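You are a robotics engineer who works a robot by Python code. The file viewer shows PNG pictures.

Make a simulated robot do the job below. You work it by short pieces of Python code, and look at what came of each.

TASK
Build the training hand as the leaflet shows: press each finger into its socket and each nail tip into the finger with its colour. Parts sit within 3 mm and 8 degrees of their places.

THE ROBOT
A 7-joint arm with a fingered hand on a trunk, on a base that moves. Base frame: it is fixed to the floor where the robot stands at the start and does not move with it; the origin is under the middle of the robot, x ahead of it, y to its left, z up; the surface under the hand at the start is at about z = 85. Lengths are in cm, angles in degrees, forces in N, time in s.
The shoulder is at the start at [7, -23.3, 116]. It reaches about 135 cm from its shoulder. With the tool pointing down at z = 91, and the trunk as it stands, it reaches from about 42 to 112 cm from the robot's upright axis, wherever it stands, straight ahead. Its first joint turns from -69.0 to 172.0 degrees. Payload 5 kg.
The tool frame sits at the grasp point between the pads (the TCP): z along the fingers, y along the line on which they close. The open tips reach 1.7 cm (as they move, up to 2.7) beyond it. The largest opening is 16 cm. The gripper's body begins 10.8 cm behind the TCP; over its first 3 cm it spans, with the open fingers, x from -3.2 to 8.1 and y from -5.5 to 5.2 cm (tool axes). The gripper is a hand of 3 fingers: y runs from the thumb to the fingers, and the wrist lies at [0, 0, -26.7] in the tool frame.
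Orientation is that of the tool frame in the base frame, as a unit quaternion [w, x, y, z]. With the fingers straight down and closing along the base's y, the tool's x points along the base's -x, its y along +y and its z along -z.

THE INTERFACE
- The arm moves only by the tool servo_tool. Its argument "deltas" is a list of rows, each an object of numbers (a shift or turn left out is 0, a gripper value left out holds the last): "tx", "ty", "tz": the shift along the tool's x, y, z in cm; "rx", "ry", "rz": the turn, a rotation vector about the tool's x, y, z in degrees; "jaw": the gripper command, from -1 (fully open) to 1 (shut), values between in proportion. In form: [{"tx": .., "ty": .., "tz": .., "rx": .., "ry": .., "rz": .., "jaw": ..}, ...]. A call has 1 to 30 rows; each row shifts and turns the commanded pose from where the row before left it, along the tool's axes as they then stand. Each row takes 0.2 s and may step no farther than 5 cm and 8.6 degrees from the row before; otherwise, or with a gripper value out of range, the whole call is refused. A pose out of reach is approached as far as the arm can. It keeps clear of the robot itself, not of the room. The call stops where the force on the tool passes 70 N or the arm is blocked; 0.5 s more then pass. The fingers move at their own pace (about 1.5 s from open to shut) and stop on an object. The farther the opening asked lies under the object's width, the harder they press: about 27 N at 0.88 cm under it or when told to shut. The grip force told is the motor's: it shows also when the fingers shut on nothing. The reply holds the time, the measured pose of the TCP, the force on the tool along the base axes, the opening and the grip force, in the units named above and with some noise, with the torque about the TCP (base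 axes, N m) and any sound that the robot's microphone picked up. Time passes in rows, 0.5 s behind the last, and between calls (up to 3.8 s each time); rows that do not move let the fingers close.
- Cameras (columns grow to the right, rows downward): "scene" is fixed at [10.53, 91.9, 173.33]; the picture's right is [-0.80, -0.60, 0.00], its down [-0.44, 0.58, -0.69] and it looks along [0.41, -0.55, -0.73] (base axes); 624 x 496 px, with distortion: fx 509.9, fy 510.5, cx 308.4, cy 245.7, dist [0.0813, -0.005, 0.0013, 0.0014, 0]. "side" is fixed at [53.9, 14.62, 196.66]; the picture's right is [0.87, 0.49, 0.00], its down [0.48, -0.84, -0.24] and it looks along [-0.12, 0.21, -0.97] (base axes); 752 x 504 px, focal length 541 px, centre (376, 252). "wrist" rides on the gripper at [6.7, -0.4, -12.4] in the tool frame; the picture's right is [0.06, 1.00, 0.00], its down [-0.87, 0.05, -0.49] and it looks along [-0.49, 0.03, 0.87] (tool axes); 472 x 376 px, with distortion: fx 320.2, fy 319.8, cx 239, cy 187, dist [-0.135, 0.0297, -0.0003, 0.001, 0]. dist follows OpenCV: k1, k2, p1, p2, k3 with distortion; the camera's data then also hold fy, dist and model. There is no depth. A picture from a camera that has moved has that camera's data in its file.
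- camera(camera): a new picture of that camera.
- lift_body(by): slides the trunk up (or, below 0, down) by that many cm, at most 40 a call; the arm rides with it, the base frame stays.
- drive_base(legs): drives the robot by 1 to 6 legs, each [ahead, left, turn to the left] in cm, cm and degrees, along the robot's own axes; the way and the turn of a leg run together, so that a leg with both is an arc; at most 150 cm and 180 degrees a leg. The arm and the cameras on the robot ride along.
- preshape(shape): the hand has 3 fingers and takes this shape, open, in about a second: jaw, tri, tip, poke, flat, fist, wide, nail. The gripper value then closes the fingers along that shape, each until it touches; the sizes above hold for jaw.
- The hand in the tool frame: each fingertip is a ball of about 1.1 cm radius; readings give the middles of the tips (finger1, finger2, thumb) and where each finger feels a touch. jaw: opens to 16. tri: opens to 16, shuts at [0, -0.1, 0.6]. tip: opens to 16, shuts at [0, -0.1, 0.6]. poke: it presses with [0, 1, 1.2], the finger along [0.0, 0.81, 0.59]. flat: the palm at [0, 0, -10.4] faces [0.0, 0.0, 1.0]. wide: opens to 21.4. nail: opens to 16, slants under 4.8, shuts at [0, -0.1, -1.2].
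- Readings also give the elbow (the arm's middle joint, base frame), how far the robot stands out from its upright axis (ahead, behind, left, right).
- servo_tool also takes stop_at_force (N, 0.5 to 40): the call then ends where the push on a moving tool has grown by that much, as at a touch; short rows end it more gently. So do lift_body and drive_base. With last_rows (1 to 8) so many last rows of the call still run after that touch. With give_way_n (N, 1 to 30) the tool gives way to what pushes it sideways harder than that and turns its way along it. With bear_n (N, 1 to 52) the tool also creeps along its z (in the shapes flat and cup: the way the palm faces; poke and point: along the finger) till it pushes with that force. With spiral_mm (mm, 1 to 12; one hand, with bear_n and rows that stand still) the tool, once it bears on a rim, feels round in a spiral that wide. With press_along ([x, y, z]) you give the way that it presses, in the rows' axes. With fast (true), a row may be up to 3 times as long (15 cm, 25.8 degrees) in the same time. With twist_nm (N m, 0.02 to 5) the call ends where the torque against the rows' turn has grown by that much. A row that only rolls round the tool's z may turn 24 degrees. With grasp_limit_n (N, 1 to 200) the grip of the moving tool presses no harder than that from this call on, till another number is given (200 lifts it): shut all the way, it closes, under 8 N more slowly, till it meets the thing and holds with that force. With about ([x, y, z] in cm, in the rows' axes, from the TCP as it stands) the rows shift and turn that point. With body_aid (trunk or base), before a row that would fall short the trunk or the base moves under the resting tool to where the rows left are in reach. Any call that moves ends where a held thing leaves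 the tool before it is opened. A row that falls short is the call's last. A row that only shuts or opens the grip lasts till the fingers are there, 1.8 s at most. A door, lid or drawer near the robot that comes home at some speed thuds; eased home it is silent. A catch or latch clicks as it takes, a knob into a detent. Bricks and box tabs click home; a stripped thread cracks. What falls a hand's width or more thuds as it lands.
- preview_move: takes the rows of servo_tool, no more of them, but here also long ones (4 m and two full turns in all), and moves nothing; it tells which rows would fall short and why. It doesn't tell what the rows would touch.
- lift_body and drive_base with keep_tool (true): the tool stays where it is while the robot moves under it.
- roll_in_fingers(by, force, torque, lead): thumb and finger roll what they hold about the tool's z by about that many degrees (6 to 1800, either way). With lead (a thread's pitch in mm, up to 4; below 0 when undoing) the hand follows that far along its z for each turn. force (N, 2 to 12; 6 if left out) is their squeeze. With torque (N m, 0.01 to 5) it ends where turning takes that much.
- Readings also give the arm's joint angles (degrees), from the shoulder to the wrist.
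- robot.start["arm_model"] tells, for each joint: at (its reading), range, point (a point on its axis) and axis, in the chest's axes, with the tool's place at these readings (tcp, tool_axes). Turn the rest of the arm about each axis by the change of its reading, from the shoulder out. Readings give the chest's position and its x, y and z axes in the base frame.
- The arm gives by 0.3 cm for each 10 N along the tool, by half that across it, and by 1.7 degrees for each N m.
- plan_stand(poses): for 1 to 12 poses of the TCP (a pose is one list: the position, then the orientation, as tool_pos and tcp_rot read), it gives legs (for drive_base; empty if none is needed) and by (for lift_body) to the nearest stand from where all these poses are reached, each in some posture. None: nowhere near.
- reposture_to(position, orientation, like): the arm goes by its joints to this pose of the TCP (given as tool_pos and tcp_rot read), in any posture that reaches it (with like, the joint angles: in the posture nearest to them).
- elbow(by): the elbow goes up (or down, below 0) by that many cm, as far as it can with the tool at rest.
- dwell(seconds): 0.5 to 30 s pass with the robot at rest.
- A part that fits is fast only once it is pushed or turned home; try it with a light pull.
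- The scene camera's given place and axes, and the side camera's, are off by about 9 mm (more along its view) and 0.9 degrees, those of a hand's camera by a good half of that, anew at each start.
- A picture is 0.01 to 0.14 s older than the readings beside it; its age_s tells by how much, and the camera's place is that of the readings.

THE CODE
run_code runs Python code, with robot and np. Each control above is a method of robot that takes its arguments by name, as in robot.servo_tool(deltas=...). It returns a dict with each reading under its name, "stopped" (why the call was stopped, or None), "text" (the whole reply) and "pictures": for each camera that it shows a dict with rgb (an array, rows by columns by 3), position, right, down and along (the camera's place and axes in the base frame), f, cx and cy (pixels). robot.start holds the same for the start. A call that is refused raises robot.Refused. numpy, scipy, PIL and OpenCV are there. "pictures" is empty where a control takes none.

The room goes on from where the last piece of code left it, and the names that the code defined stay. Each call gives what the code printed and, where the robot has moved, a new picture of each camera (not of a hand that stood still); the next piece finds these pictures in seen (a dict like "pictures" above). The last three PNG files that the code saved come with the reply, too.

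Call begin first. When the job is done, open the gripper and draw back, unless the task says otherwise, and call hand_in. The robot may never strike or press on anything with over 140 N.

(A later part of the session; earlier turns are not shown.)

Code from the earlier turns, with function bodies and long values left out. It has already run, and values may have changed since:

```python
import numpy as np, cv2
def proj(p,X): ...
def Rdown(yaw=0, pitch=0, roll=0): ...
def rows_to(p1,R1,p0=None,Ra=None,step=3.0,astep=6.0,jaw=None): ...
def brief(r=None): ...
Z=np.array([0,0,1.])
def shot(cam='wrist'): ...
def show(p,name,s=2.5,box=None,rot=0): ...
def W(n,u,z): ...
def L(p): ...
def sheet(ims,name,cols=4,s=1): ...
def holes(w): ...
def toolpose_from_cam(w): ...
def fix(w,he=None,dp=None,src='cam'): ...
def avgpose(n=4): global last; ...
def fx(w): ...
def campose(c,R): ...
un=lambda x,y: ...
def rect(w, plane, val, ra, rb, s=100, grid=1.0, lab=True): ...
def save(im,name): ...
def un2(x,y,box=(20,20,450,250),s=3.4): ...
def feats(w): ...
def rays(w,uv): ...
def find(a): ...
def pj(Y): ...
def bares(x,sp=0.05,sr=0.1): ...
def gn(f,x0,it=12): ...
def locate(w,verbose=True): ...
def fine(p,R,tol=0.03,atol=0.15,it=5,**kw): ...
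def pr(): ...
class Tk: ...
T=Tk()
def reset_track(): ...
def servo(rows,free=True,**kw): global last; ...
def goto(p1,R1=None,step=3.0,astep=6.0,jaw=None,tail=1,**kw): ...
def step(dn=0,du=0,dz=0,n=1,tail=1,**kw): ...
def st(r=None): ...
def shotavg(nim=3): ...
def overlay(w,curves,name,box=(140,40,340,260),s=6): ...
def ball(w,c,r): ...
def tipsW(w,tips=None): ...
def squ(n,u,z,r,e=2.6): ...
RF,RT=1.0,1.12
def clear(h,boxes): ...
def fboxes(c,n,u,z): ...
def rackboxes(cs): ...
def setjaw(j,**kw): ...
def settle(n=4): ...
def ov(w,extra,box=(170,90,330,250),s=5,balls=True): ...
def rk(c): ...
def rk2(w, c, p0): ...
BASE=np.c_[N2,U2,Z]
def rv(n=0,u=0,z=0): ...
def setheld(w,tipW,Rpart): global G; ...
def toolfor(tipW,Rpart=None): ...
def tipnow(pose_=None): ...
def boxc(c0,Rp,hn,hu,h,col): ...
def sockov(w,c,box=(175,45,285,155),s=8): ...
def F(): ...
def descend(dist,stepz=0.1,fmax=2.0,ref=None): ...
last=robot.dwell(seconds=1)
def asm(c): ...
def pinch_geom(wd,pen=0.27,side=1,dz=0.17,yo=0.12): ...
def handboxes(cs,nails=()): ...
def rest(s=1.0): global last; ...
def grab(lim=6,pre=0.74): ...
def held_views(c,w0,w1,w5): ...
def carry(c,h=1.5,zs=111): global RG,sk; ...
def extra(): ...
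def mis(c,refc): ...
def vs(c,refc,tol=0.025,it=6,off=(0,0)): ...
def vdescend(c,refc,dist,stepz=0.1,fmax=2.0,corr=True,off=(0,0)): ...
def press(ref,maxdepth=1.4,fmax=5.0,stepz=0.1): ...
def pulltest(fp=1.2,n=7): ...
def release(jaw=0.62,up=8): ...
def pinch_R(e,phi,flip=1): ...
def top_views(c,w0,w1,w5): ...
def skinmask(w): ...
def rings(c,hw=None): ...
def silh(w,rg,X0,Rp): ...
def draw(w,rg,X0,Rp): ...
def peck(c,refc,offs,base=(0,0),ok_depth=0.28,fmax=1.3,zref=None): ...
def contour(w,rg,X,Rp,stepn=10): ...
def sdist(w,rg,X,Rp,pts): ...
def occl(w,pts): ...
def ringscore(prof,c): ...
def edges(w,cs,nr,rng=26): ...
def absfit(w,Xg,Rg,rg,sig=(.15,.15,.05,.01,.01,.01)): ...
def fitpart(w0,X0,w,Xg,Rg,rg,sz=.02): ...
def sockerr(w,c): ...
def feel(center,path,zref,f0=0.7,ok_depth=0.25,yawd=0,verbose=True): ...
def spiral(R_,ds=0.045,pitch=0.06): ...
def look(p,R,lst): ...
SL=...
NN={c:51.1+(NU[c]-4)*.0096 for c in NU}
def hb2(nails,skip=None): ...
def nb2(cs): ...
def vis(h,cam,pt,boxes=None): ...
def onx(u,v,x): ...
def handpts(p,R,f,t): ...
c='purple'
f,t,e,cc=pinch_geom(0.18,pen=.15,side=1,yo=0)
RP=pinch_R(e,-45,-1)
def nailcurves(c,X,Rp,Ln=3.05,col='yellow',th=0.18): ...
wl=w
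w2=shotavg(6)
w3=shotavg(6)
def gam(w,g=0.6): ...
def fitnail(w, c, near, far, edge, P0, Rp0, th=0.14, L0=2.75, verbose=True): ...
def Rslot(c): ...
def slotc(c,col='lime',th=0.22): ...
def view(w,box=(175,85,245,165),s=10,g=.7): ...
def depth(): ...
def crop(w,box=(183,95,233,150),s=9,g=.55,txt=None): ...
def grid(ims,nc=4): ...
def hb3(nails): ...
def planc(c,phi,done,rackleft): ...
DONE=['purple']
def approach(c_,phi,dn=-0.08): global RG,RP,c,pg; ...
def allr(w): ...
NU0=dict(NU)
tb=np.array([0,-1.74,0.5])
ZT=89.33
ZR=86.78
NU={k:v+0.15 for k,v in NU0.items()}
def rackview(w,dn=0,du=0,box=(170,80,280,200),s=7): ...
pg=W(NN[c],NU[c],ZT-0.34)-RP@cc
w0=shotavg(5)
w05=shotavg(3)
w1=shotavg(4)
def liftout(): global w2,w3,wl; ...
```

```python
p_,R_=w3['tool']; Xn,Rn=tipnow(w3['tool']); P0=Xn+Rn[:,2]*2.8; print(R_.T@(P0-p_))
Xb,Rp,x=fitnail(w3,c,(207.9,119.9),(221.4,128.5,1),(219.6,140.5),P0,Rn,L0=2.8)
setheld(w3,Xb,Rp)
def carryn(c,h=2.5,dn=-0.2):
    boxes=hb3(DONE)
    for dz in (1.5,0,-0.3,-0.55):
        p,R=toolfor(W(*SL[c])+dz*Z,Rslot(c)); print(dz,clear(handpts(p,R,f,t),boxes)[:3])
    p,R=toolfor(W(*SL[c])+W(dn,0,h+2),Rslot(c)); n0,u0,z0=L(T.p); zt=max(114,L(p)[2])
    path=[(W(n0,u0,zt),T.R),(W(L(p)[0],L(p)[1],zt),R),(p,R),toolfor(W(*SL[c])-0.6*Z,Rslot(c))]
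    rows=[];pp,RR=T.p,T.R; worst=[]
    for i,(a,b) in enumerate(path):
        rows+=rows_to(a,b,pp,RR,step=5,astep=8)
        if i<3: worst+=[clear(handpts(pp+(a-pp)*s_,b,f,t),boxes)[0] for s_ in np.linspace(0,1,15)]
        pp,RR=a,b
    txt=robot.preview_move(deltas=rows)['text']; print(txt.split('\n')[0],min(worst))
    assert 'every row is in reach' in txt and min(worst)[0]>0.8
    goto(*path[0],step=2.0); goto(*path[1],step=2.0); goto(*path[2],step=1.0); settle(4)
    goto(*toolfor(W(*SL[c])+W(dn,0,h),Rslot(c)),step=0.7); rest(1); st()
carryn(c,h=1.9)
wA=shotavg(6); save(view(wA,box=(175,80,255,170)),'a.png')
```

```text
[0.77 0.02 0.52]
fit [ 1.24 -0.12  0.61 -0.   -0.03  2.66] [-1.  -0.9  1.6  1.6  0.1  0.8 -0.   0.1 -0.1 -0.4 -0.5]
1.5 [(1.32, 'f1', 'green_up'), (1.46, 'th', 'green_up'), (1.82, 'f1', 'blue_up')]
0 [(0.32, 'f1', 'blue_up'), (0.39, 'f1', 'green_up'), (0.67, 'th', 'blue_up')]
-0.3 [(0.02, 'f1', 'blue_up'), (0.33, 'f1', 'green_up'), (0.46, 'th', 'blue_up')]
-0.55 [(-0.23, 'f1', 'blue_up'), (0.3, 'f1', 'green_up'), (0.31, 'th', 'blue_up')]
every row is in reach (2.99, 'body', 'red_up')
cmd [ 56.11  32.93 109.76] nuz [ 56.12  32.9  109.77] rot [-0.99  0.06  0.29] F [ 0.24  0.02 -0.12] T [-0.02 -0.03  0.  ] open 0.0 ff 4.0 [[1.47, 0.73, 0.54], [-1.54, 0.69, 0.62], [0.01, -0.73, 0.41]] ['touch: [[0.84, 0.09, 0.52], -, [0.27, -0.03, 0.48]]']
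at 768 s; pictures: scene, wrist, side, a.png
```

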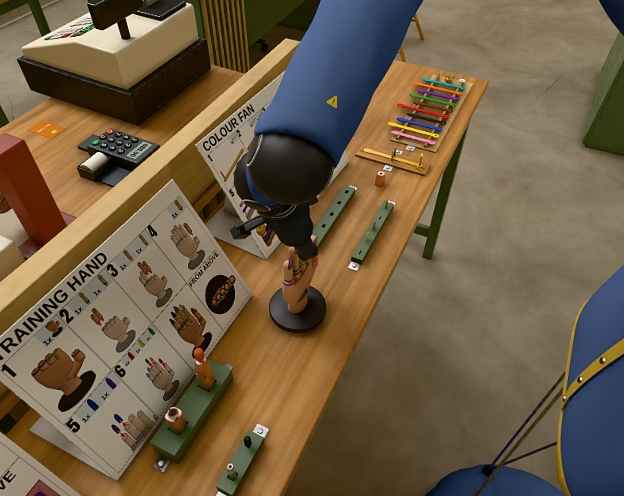

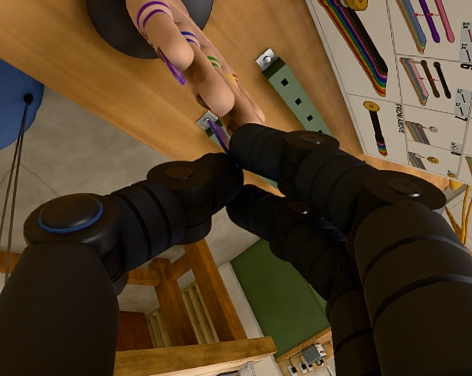

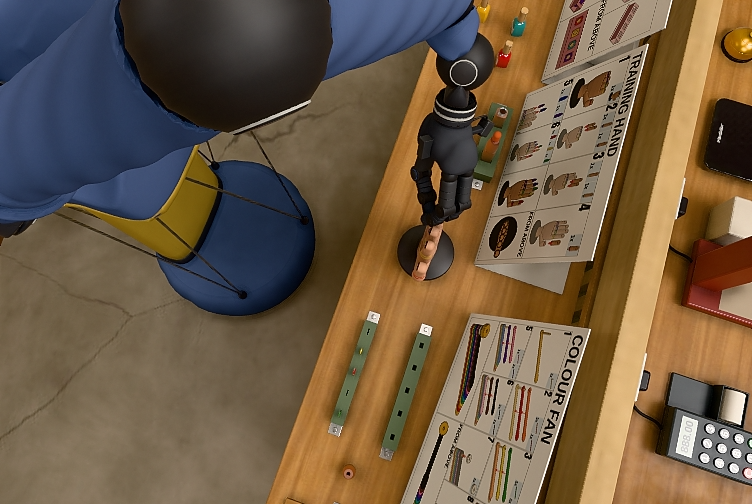

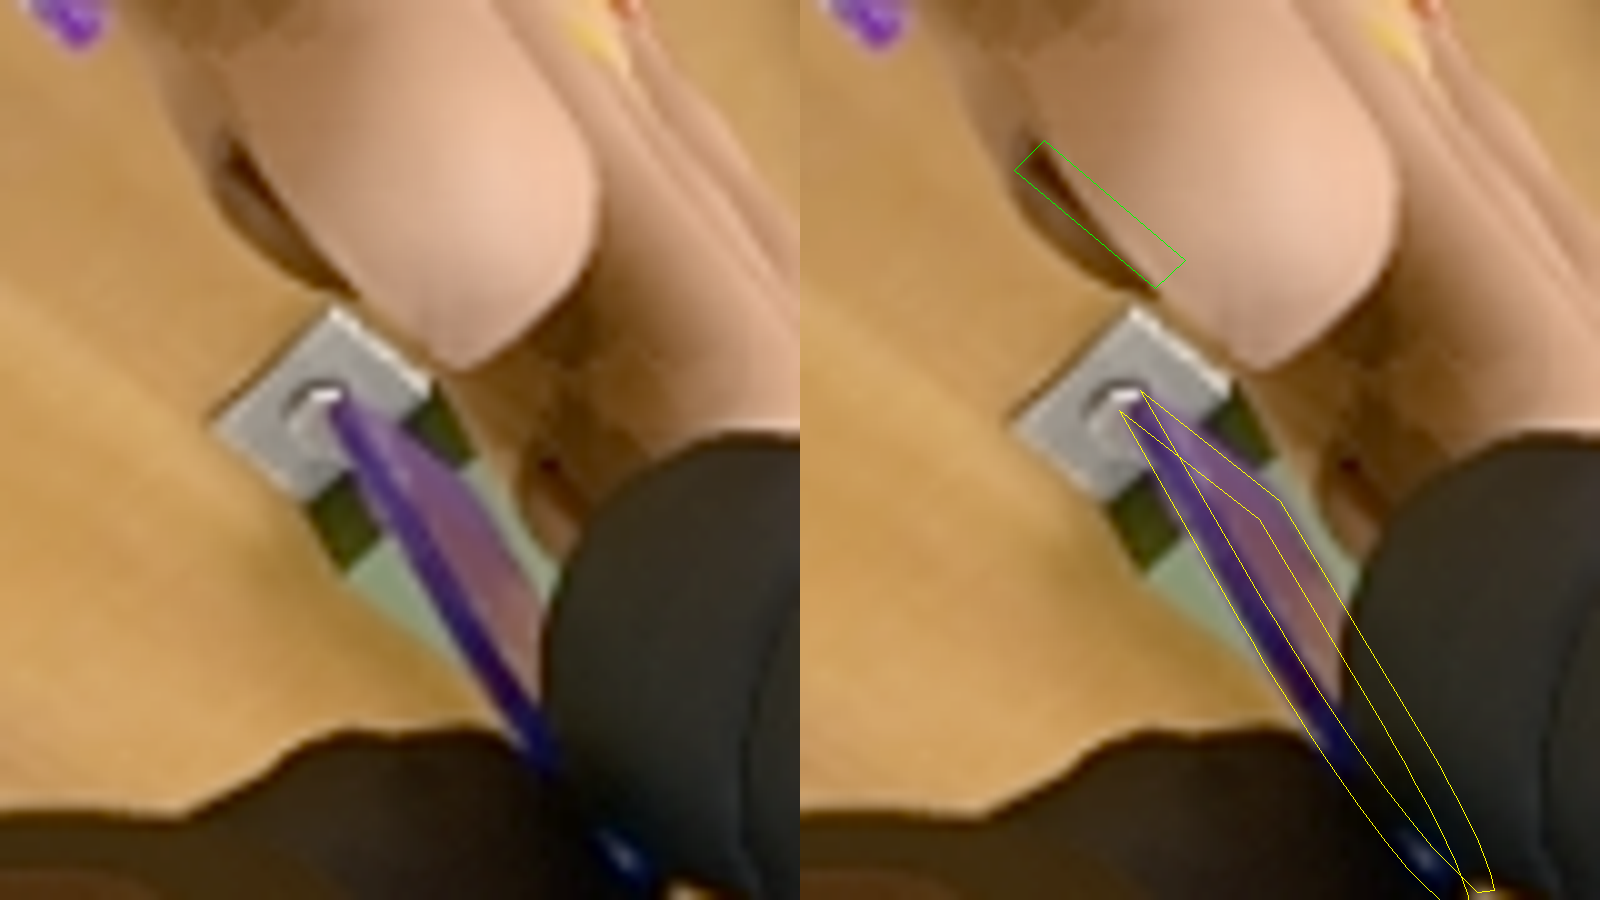

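```python
def lower(dzs,box=(190,100,245,160),s=8,fstop=0.7,first=None):
    ims=[] if first is None else [crop(first,box=box,s=s,txt='%.2f'%depth())]
    for dz in dzs:
        step(dz=-dz,tail=4,free=False); f_=F(); x_=extra(); print('%.2f'%depth(),f_,[l for l in last['text'].split('\n') if l.startswith('touch')],x_)
        w=shotavg(4); ims.append(crop(w,box=box,s=s,txt='%.2f F%.1f'%(depth(),f_[2])))
        if f_[2]>fstop or x_: break
    save(grid(ims),'a.png'); return w
goto(*toolfor(W(*SL[c])+W(-0.15,0,1.0),Rslot(c)),step=0.3,stop_at_force=2,tail=3); print(F())
goto(*toolfor(W(*SL[c])+W(-0.08,0,0.5),Rslot(c)),step=0.2,stop_at_force=2); rest(.7); st(); wC=shotavg(6)
save(view(wC,box=(185,90,255,170)),'b.png')
w=lower((0.2,0.12,0.1,0.08,0.08,0.08,0.08),first=wC)
```

```text
[ 0.05  0.12 -0.4 ]
cmd [ 56.23  32.92 108.36] nuz [ 56.27  32.77 108.35] rot [-0.99  0.06  0.29] F [0.09 0.09 0.05] T [0.02 0.01 0.03] open 0.0 ff 3.9 [[1.47, 0.73, 0.54], [-1.54, 0.69, 0.62], [0.01, -0.73, 0.41]] ['touch: [[0.89, 0.08, 0.47], -, [0.32, -0.04, 0.51]]']
-0.30 [-0.09 -0.3   0.36] ['touch: [[0.91, 0.05, 0.53], -, [0.34, 0.0, 0.52]]'] []
-0.18 [-0.1   0.21  0.07] ['touch: [[0.95, 0.09, 0.55], -, [0.4, 0.0, 0.53]]'] []
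-0.08 [0.24 0.07 0.04] ['touch: [[0.92, 0.06, 0.51], -, [0.33, 0.05, 0.59]]'] []
0.00 [ 0.05 -0.26 -0.04] ['touch: [[0.91, 0.16, 0.49], -, [0.27, -0.03, 0.41]]'] []
0.08 [0.3  0.02 0.06] ['touch: [[0.89, 0.13, 0.48], -, [0.26, -0.05, 0.47]]'] []
0.16 [ 0.07 -0.03  0.23] ['touch: [[0.95, 0.11, 0.52], -, [0.32, -0.02, 0.55]]'] []
0.24 [-0.04  0.17 -0.11] ['touch: [[0.92, 0.13, 0.49], -, [0.28, 0.05, 0.51]]'] []
at 779 s; pictures: scene, wrist, side, b.png, a.png
```

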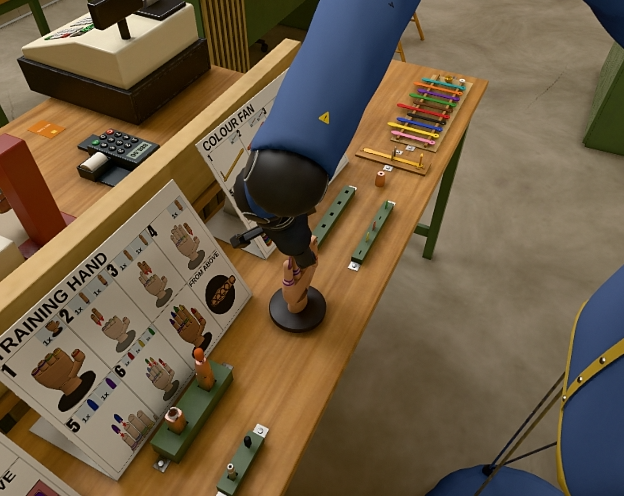

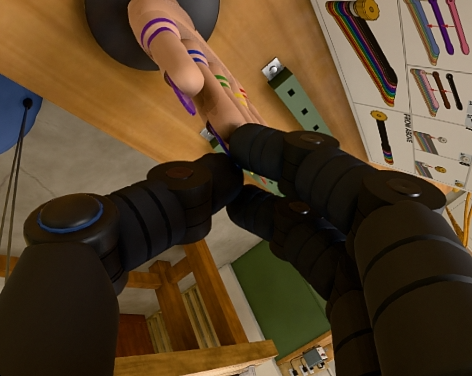

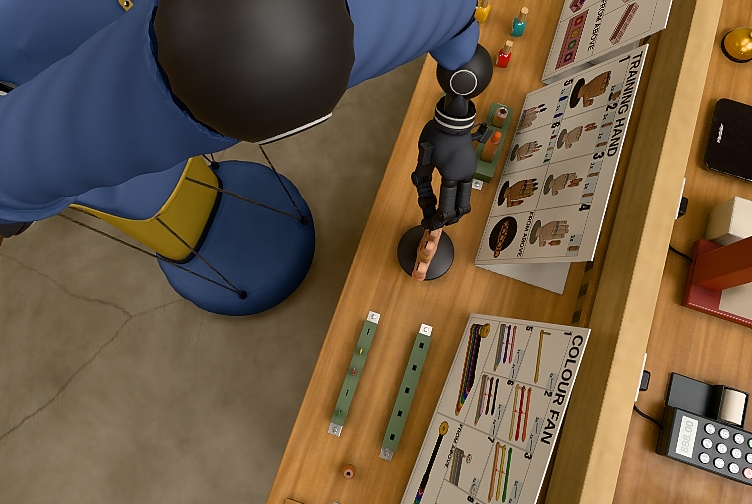

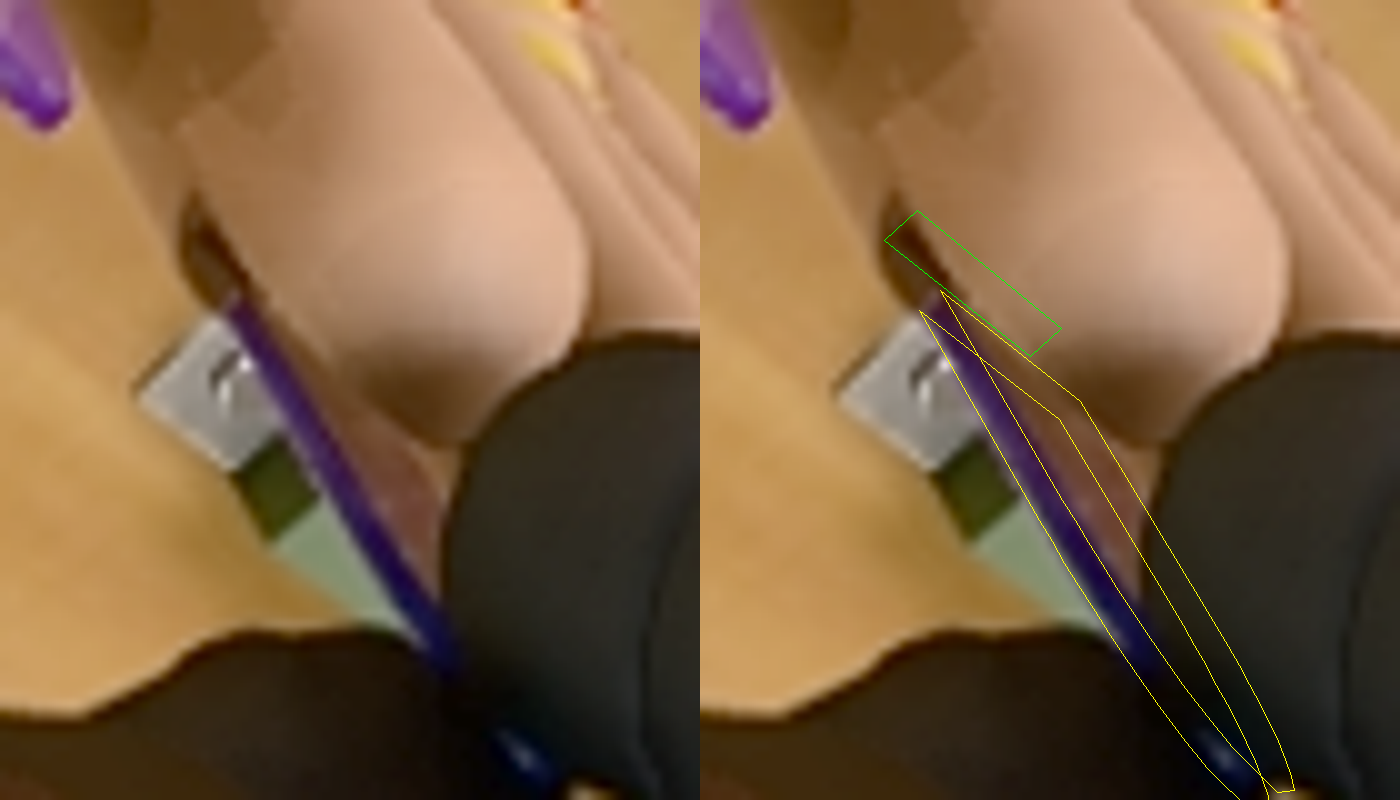

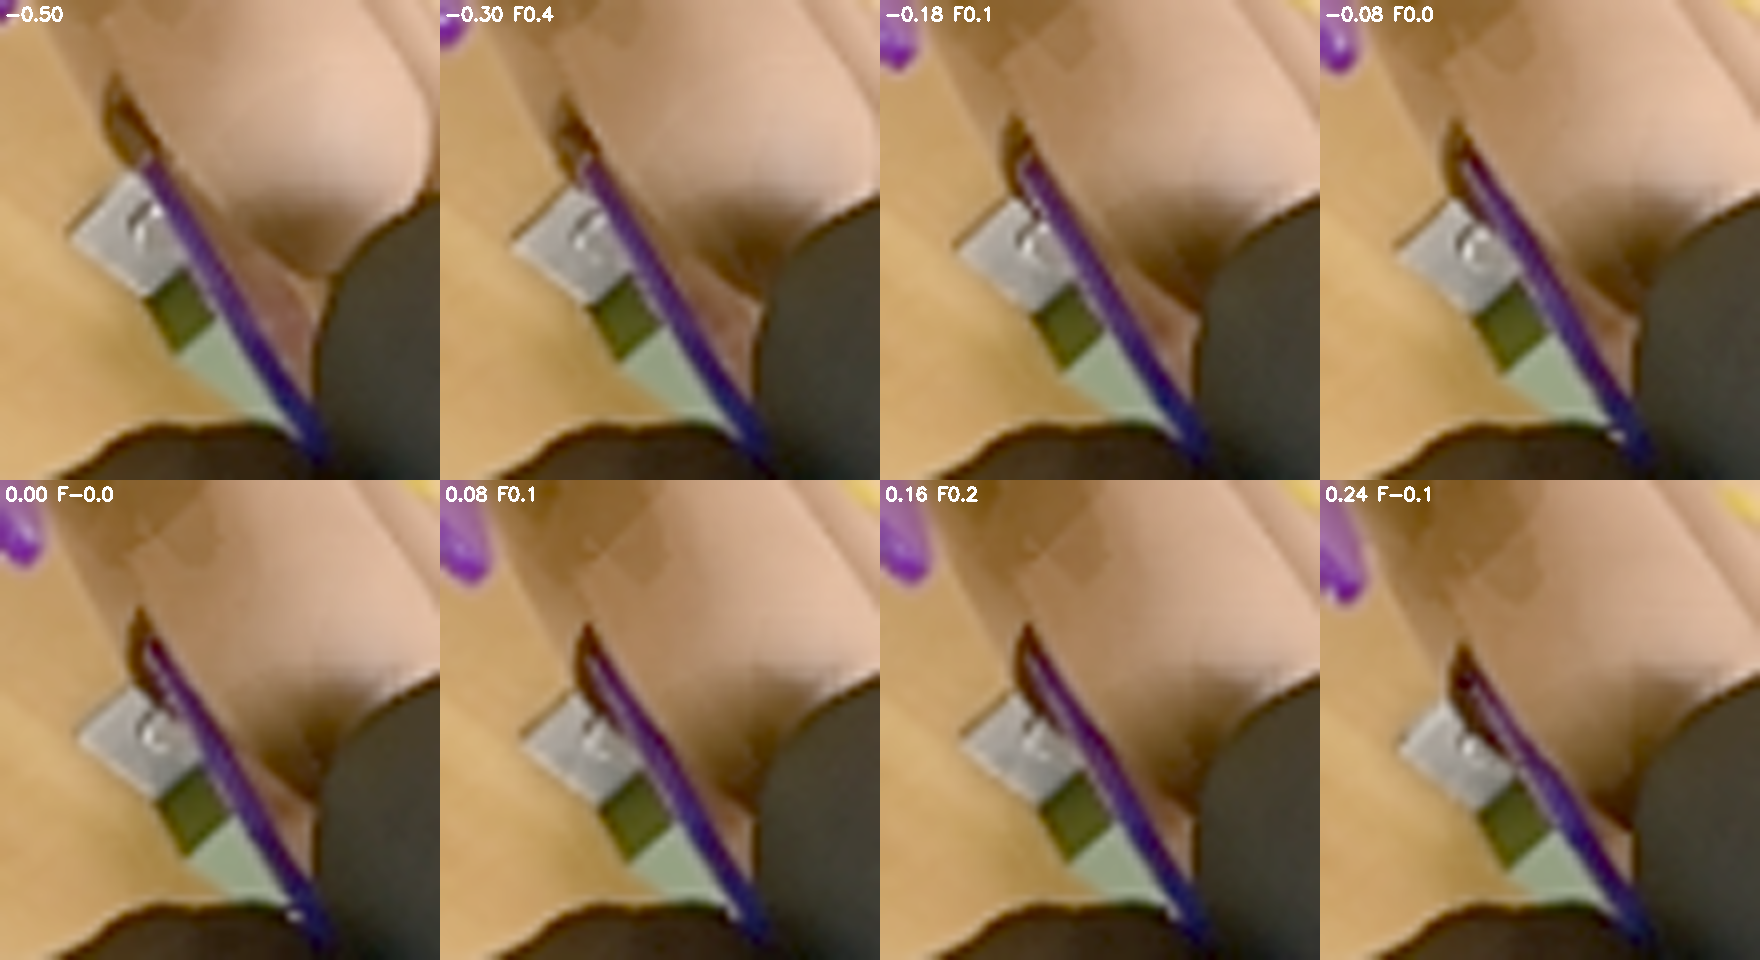

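```python
w=lower([0.06]*8,box=(195,105,255,180),s=7,fstop=3.5); st()
```

```text
0.30 [ 0.09 -0.07 -0.18] ['touch: [[0.93, 0.09, 0.47], -, [0.27, -0.02, 0.48]]'] []
0.36 [ 0.64 -0.24  1.55] ['touch: [[1.48, 0.28, 1.17], -, [0.17, 0.01, 0.46]]'] []
0.42 [1.2  0.11 3.18] ['touch: [[1.4, 0.31, 1.27], -, [0.18, -0.01, 0.48]]'] []
0.48 [ 0.33 -0.04  2.62] ['touch: [[1.47, 0.32, 1.19], -, [0.22, -0.04, 0.57]]'] []
0.54 [-0.37 -0.19  2.98] ['touch: [[1.41, 0.32, 1.21], -, [0.24, -0.06, 0.46]]'] []
0.60 [ 0.52 -0.09  6.1 ] ['touch: [[1.54, 0.33, 1.3], -, [0.26, 0.02, 0.47]]'] []
cmd [ 56.23  32.92 107.26] nuz [ 56.31  32.93 107.44] rot [-1.06 -0.17  0.41] F [ 0.52 -0.09  6.1 ] T [ 0.   -0.09 -0.01] open 0.0 ff 4.4 [[1.5, 0.67, 0.49], [-1.54, 0.69, 0.62], [0.01, -0.73, 0.41]] ['touch: [[1.54, 0.33, 1.3], -, [0.26, 0.02, 0.47]]']
at 785 s; pictures: scene, wrist, side, a.png
```

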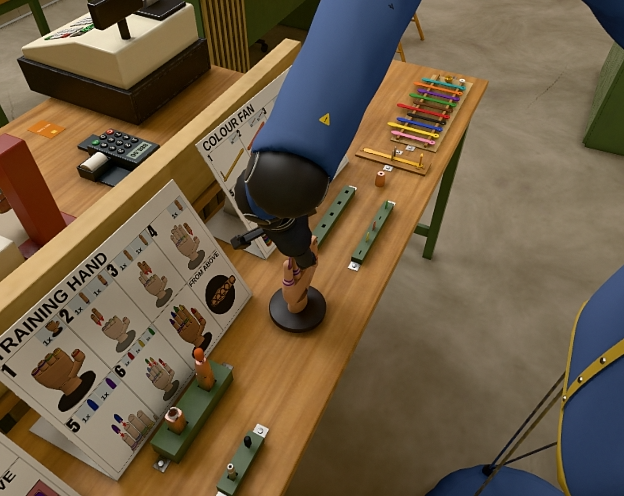

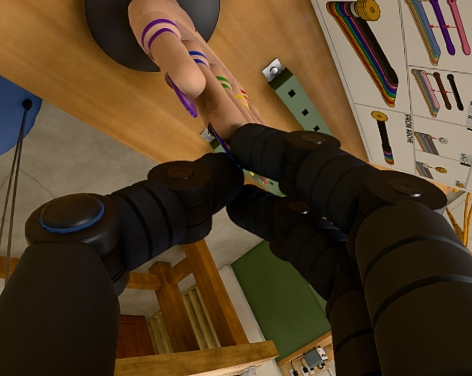

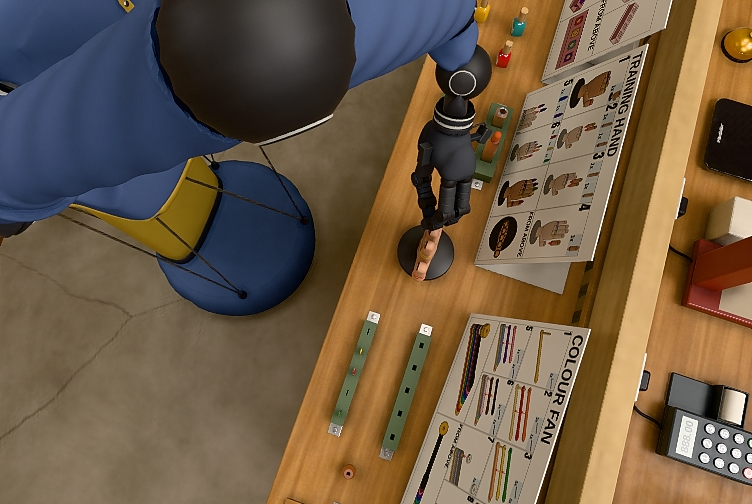

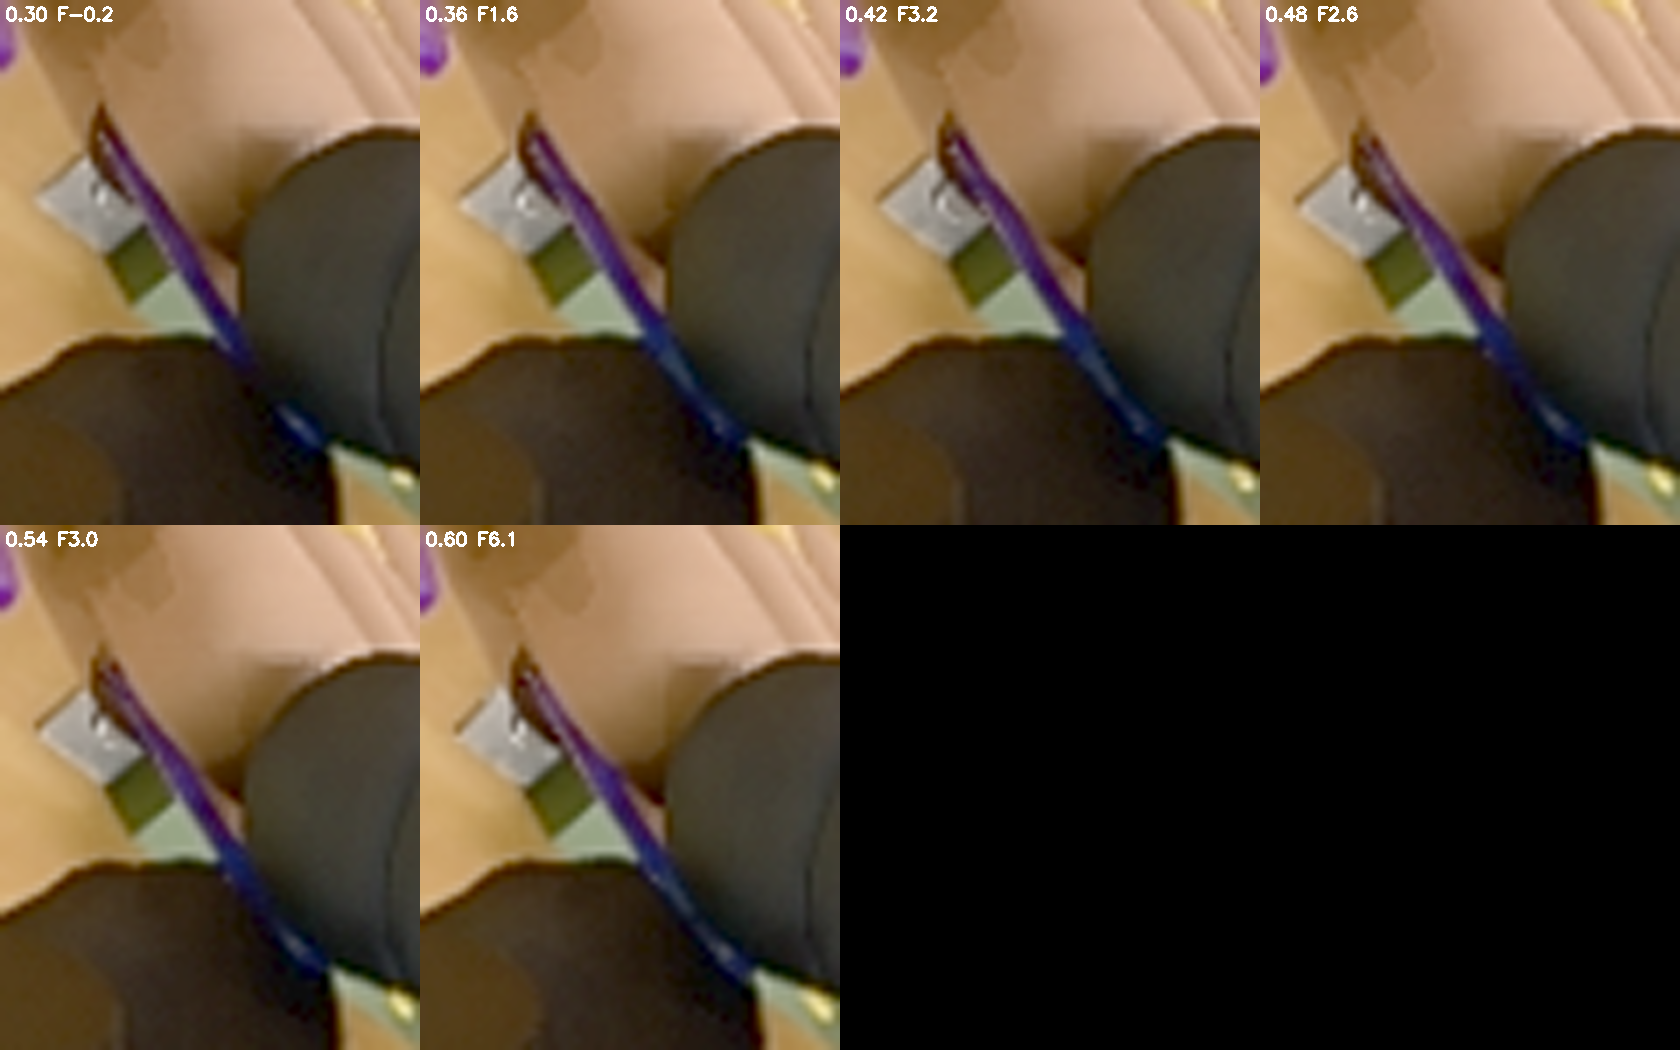

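```python
step(dz=0.3,n=2,tail=3,free=False); print('%.2f'%depth(),F())
servo([{'jaw':0.93},{},{},{}],free=False); print(F(),extra()); wr=shotavg(4)
step(dz=0.2,tail=3); rest(.5); wr2=shotavg(4); st()
save(np.hstack([crop(x,box=(195,105,265,185),s=10) for x in (wr,wr2)]),'b.png')
```

```text
0.30 [0.22 0.06 0.45]
[ 0.09 -0.01  0.12] []
cmd [ 56.24  32.9  107.77] nuz [ 56.3   32.82 107.82] rot [-1.22  0.04  0.45] F [ 0.04 -0.17  0.03] T [ 0.02 -0.    0.02] open 0.53 ff 0.1 [[1.43, 1.26, 0.76], [-1.45, 1.29, 0.73], [-0.04, -1.46, 0.41]] []
at 790 s; pictures: scene, wrist, side, b.png
```

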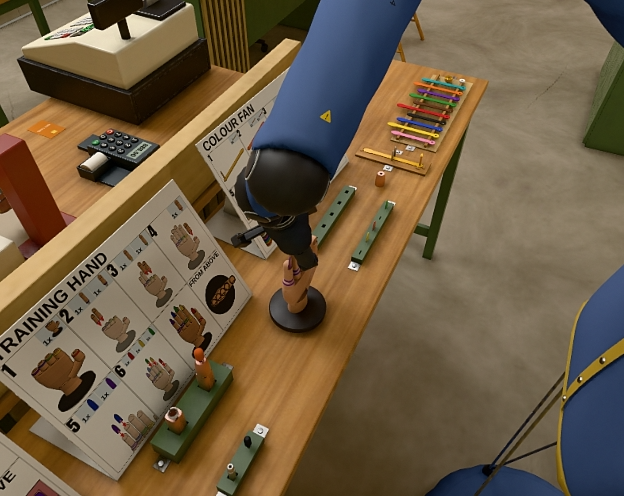

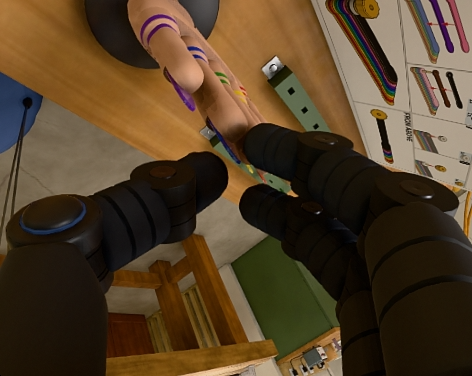

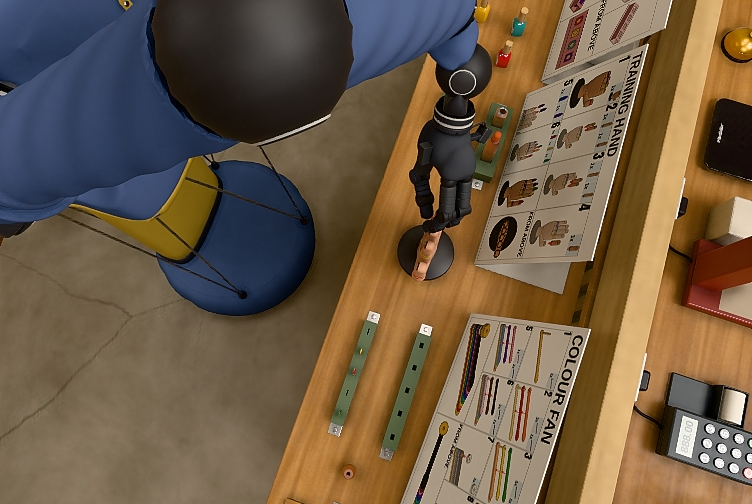

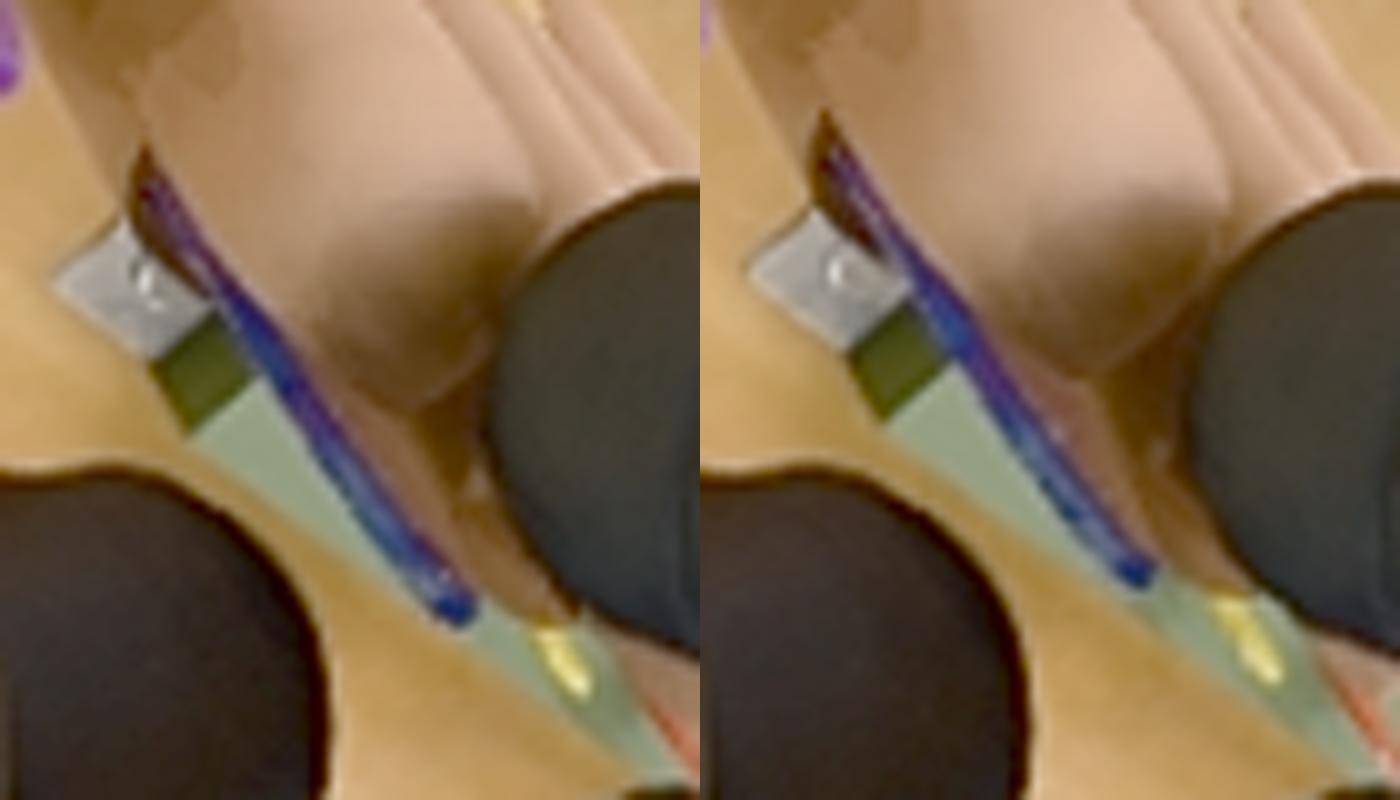

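```python
print(proj(wr2,(wr2['tool'][0]+wr2['tool'][1]@cc)[None]),proj(wr2,(wr2['tool'][0]+wr2['tool'][1]@cc+0.3*Z)[None]))
servo([{'jaw':1},{},{},{}],grasp_limit_n=4,free=False); rest(.6); st(); print(extra())
w=lower([0.05]*8,box=(195,105,255,180),s=7,fstop=4.0); st()
```

```text
[[236.38 160.67]] [[239.11 165.29]]
cmd [ 56.24  32.9  107.77] nuz [ 56.31  32.82 107.82] rot [-1.22  0.04  0.45] F [ 0.01 -0.06  0.3 ] T [ 0.01 -0.02  0.  ] open 0.0 ff 3.5 [[1.48, 0.64, 0.65], [-1.49, 0.66, 0.6], [0.0, -0.85, 0.39]] ['touch: [[0.87, -0.06, 0.53], -, [0.07, -0.12, 0.56]]']
[]
0.14 [-0.21 -0.29  0.04] ['touch: [[0.94, 0.02, 0.52], -, [0.1, -0.16, 0.49]]'] []
0.19 [-0.05  0.37  0.08] ['touch: [[0.91, 0.0, 0.5], -, [0.07, -0.12, 0.46]]'] []
0.24 [-0.02 -0.34  0.15] ['touch: [[0.88, 0.0, 0.51], -, [0.1, -0.04, 0.49]]'] []
0.29 [ 0.14 -0.01  1.  ] ['touch: [[1.2, 0.12, 0.88], -, [0.15, -0.09, 0.49]]'] []
0.34 [ 0.47 -0.07  2.67] ['touch: [[1.35, 0.25, 1.13], -, [0.12, -0.13, 0.5]]'] []
0.39 [ 0.31 -0.12  3.48] ['touch: [[1.4, 0.2, 1.18], -, [0.05, -0.07, 0.46]]'] []
0.44 [ 0.54 -0.2   3.77] ['touch: [[1.36, 0.2, 1.15], -, [0.12, 0.02, 0.49]]'] []
0.49 [ 0.02 -1.28  5.25] ['touch: [[1.58, 0.19, 1.27], -, [0.01, -0.08, 0.51]]'] []
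cmd [ 56.24  32.9  107.37] nuz [ 56.31  32.98 107.53] rot [-1.06 -0.07  0.33] F [ 0.02 -1.28  5.25] T [-0.02 -0.06 -0.03] open 0.0 ff 3.3 [[1.48, 0.64, 0.65], [-1.49, 0.66, 0.6], [0.0, -0.85, 0.39]] ['touch: [[1.58, 0.19, 1.27], -, [0.01, -0.08, 0.51]]']
at 800 s; pictures: scene, wrist, side, a.png
```

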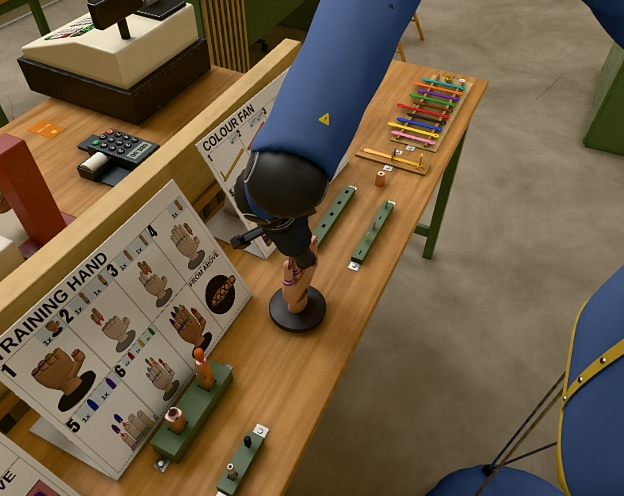

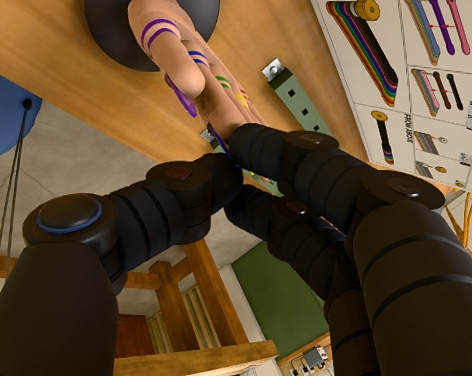

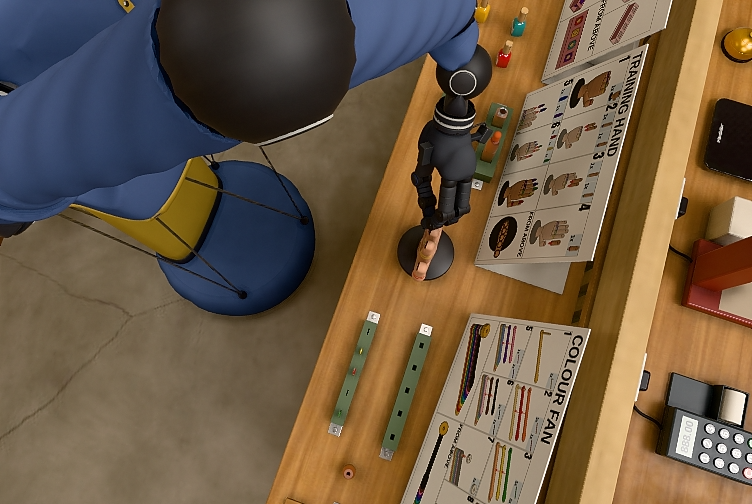

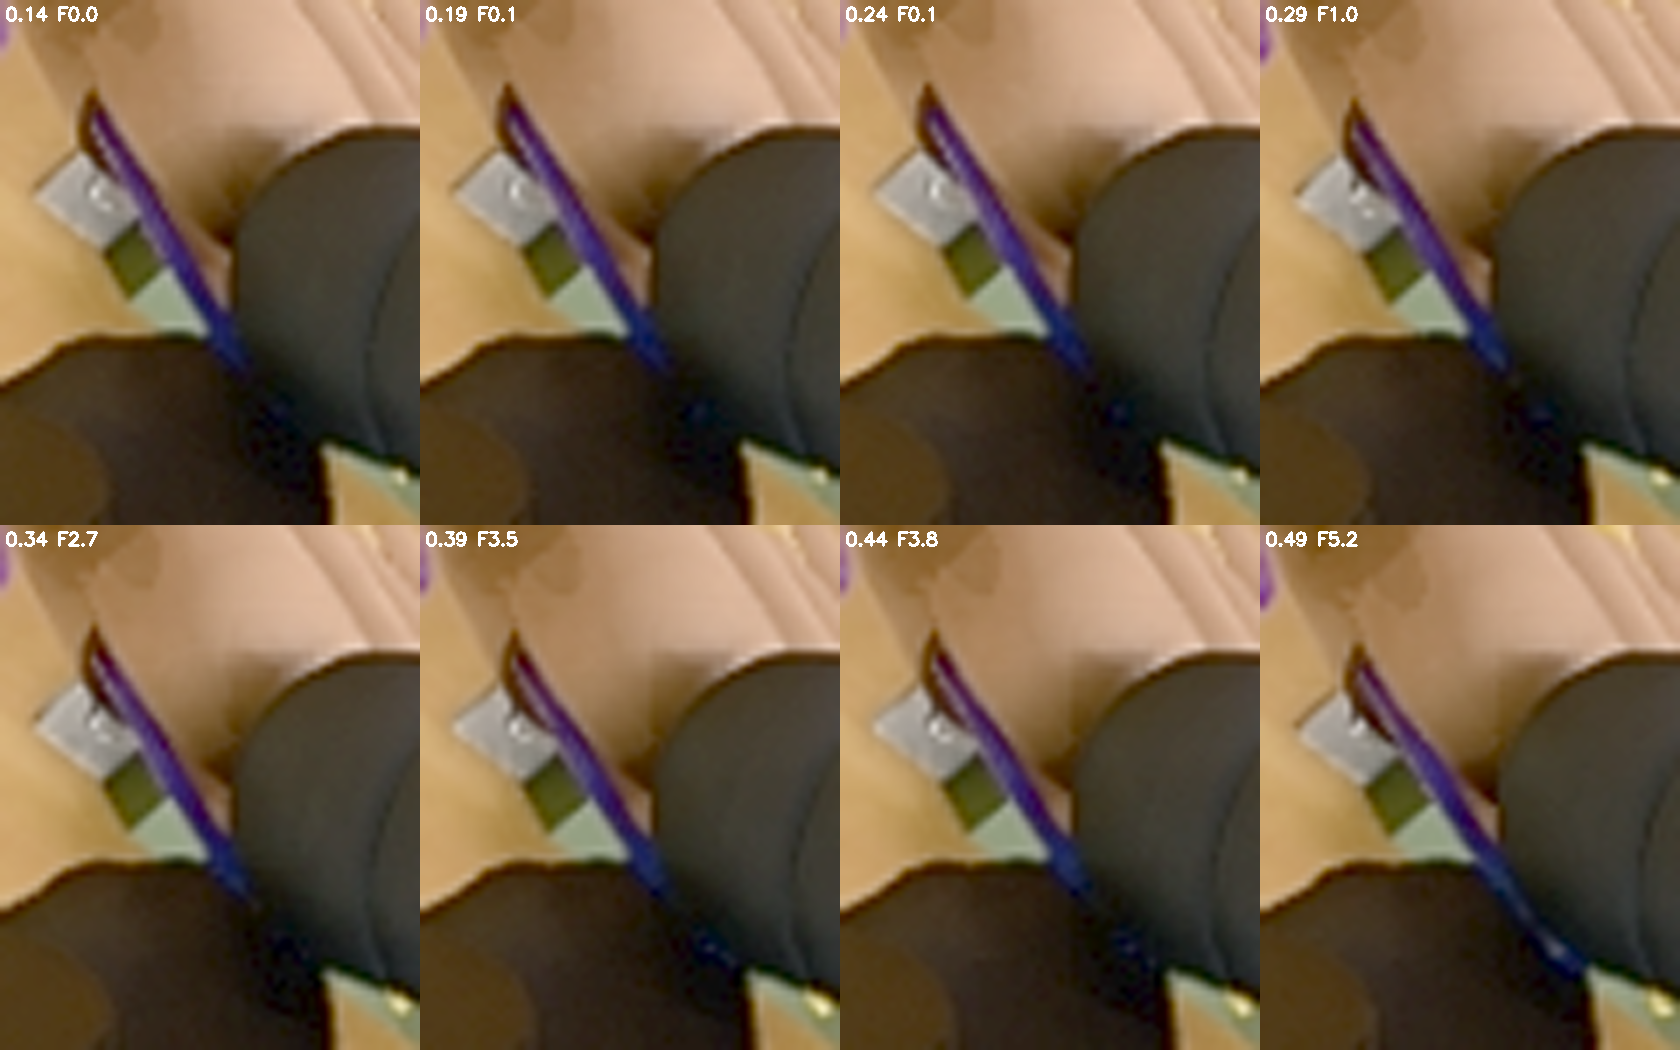

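```python
ims=[]
for k in range(4):
    step(dz=0.1,tail=4,free=False); print('%.2f'%depth(),F(),extra()); ims.append(crop(shotavg(3),box=(195,105,255,180),s=7,txt='%.2f'%depth()))
    if F()[2]<-0.9: break
save(grid(ims),'a.png')
```

```text
0.39 [-0.17 -0.19  2.09] []
0.29 [ 0.48 -0.51  1.53] []
0.19 [ 0.5   0.05 -0.08] []
0.09 [ 0.35 -0.03  0.05] []
at 805 s; pictures: scene, wrist, side, a.png
```

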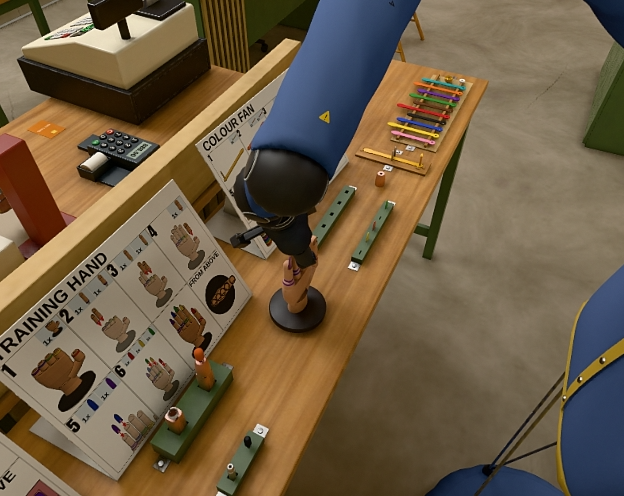

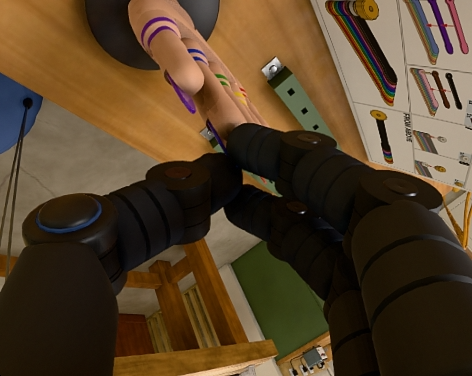

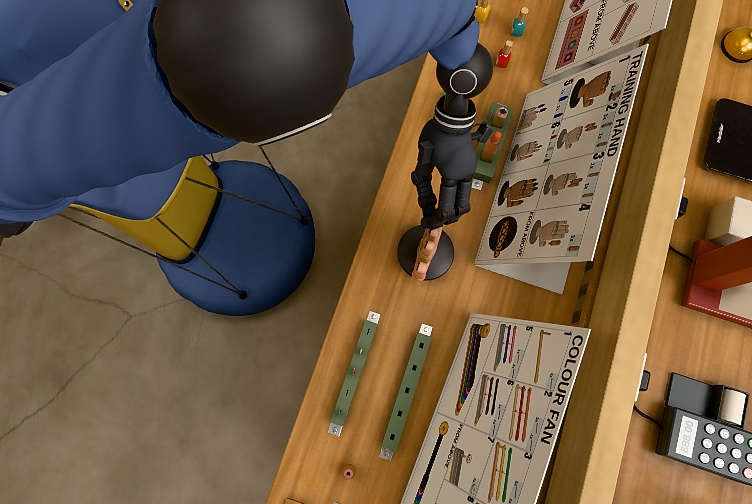

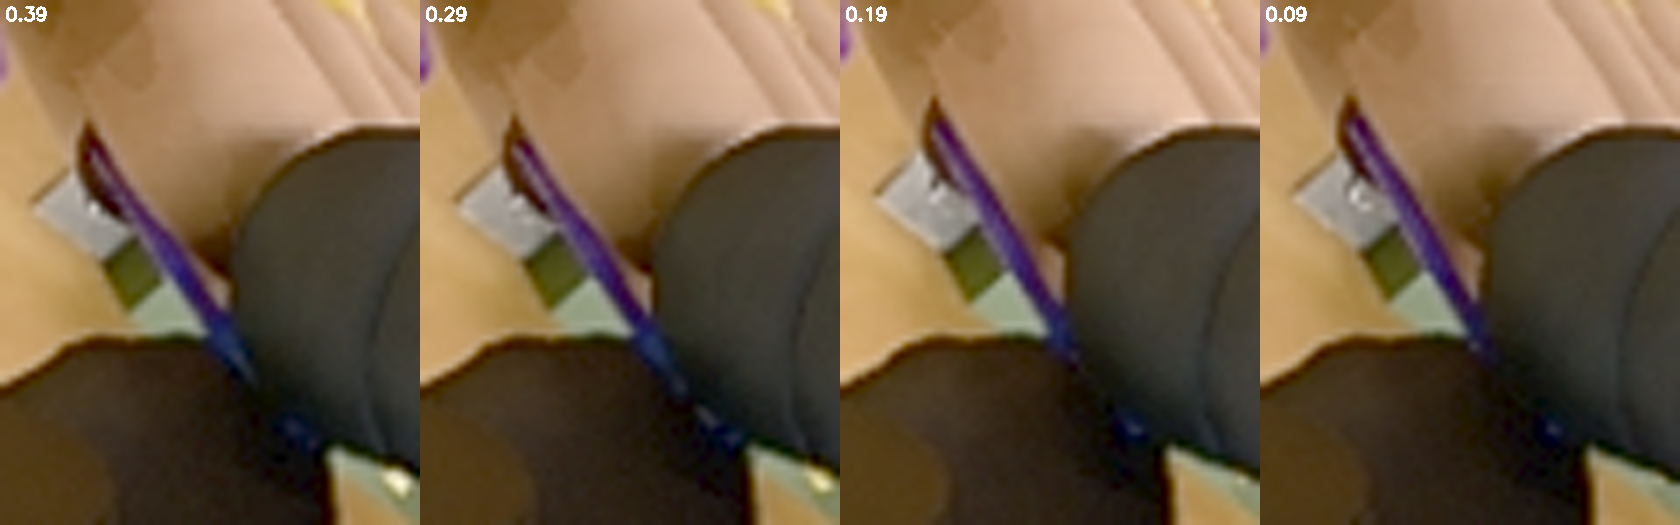

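```python
step(dz=-0.15,tail=3,free=False); print(F())
servo([{'jaw':0.93},{},{},{}],free=False); print(F(),extra())
step(dz=0.6,du=0.1,n=3,tail=3,free=False); print(F())
step(dz=1.2,du=0.1,n=3,tail=2); setjaw(0.85); rest(.5); wq=shotavg(5); st()
S=W(*SL[c])
save(np.hstack([ov(gam(wq,.7),[],box=(170,70,270,180),s=8,balls=False),ov(gam(wq,.7),nailcurves(c,S,Rslot(c),Ln=2.7,th=0.14)+slotc(c),box=(170,70,270,180),s=8)]),'a.png')
def thumbpose(c,dn=-0.15,du=0,h=2.7,R=None):
    R=T.R if R is None else R
    return W(*SL[c])+W(dn,du,h+RT)-R@tb,R
p,R=thumbpose(c,h=2.4); print(L(p),L(T.p),clear(handpts(p,R,f+[0,.95,0],t-[0,.95,0]),hb3(DONE))[:4])
```

```text
[ 0.38 -0.18  0.4 ]
[ 0.11 -0.13  0.2 ] []
[ 0.47 -0.18 -0.2 ]
cmd [ 56.25  33.13 109.43] nuz [ 56.27  33.21 109.45] rot [-1.12  0.04  0.35] F [ 0.33 -0.05  0.19] T [-0.03 -0.01 -0.04] open 1.07 ff 0.1 [[1.62, 1.63, 0.6], [-1.47, 1.53, 0.68], [0.01, -1.79, 0.53]] []
[ 57.94  32.38 109.18] [ 56.25  33.13 109.43] [(0.77, 'th', 'green_up'), (1.14, 'th', 'blue_up'), (1.84, 'f1', 'green_up'), (1.88, 'th', 'green_lo')]
at 811 s; pictures: scene, wrist, side, a.png
```

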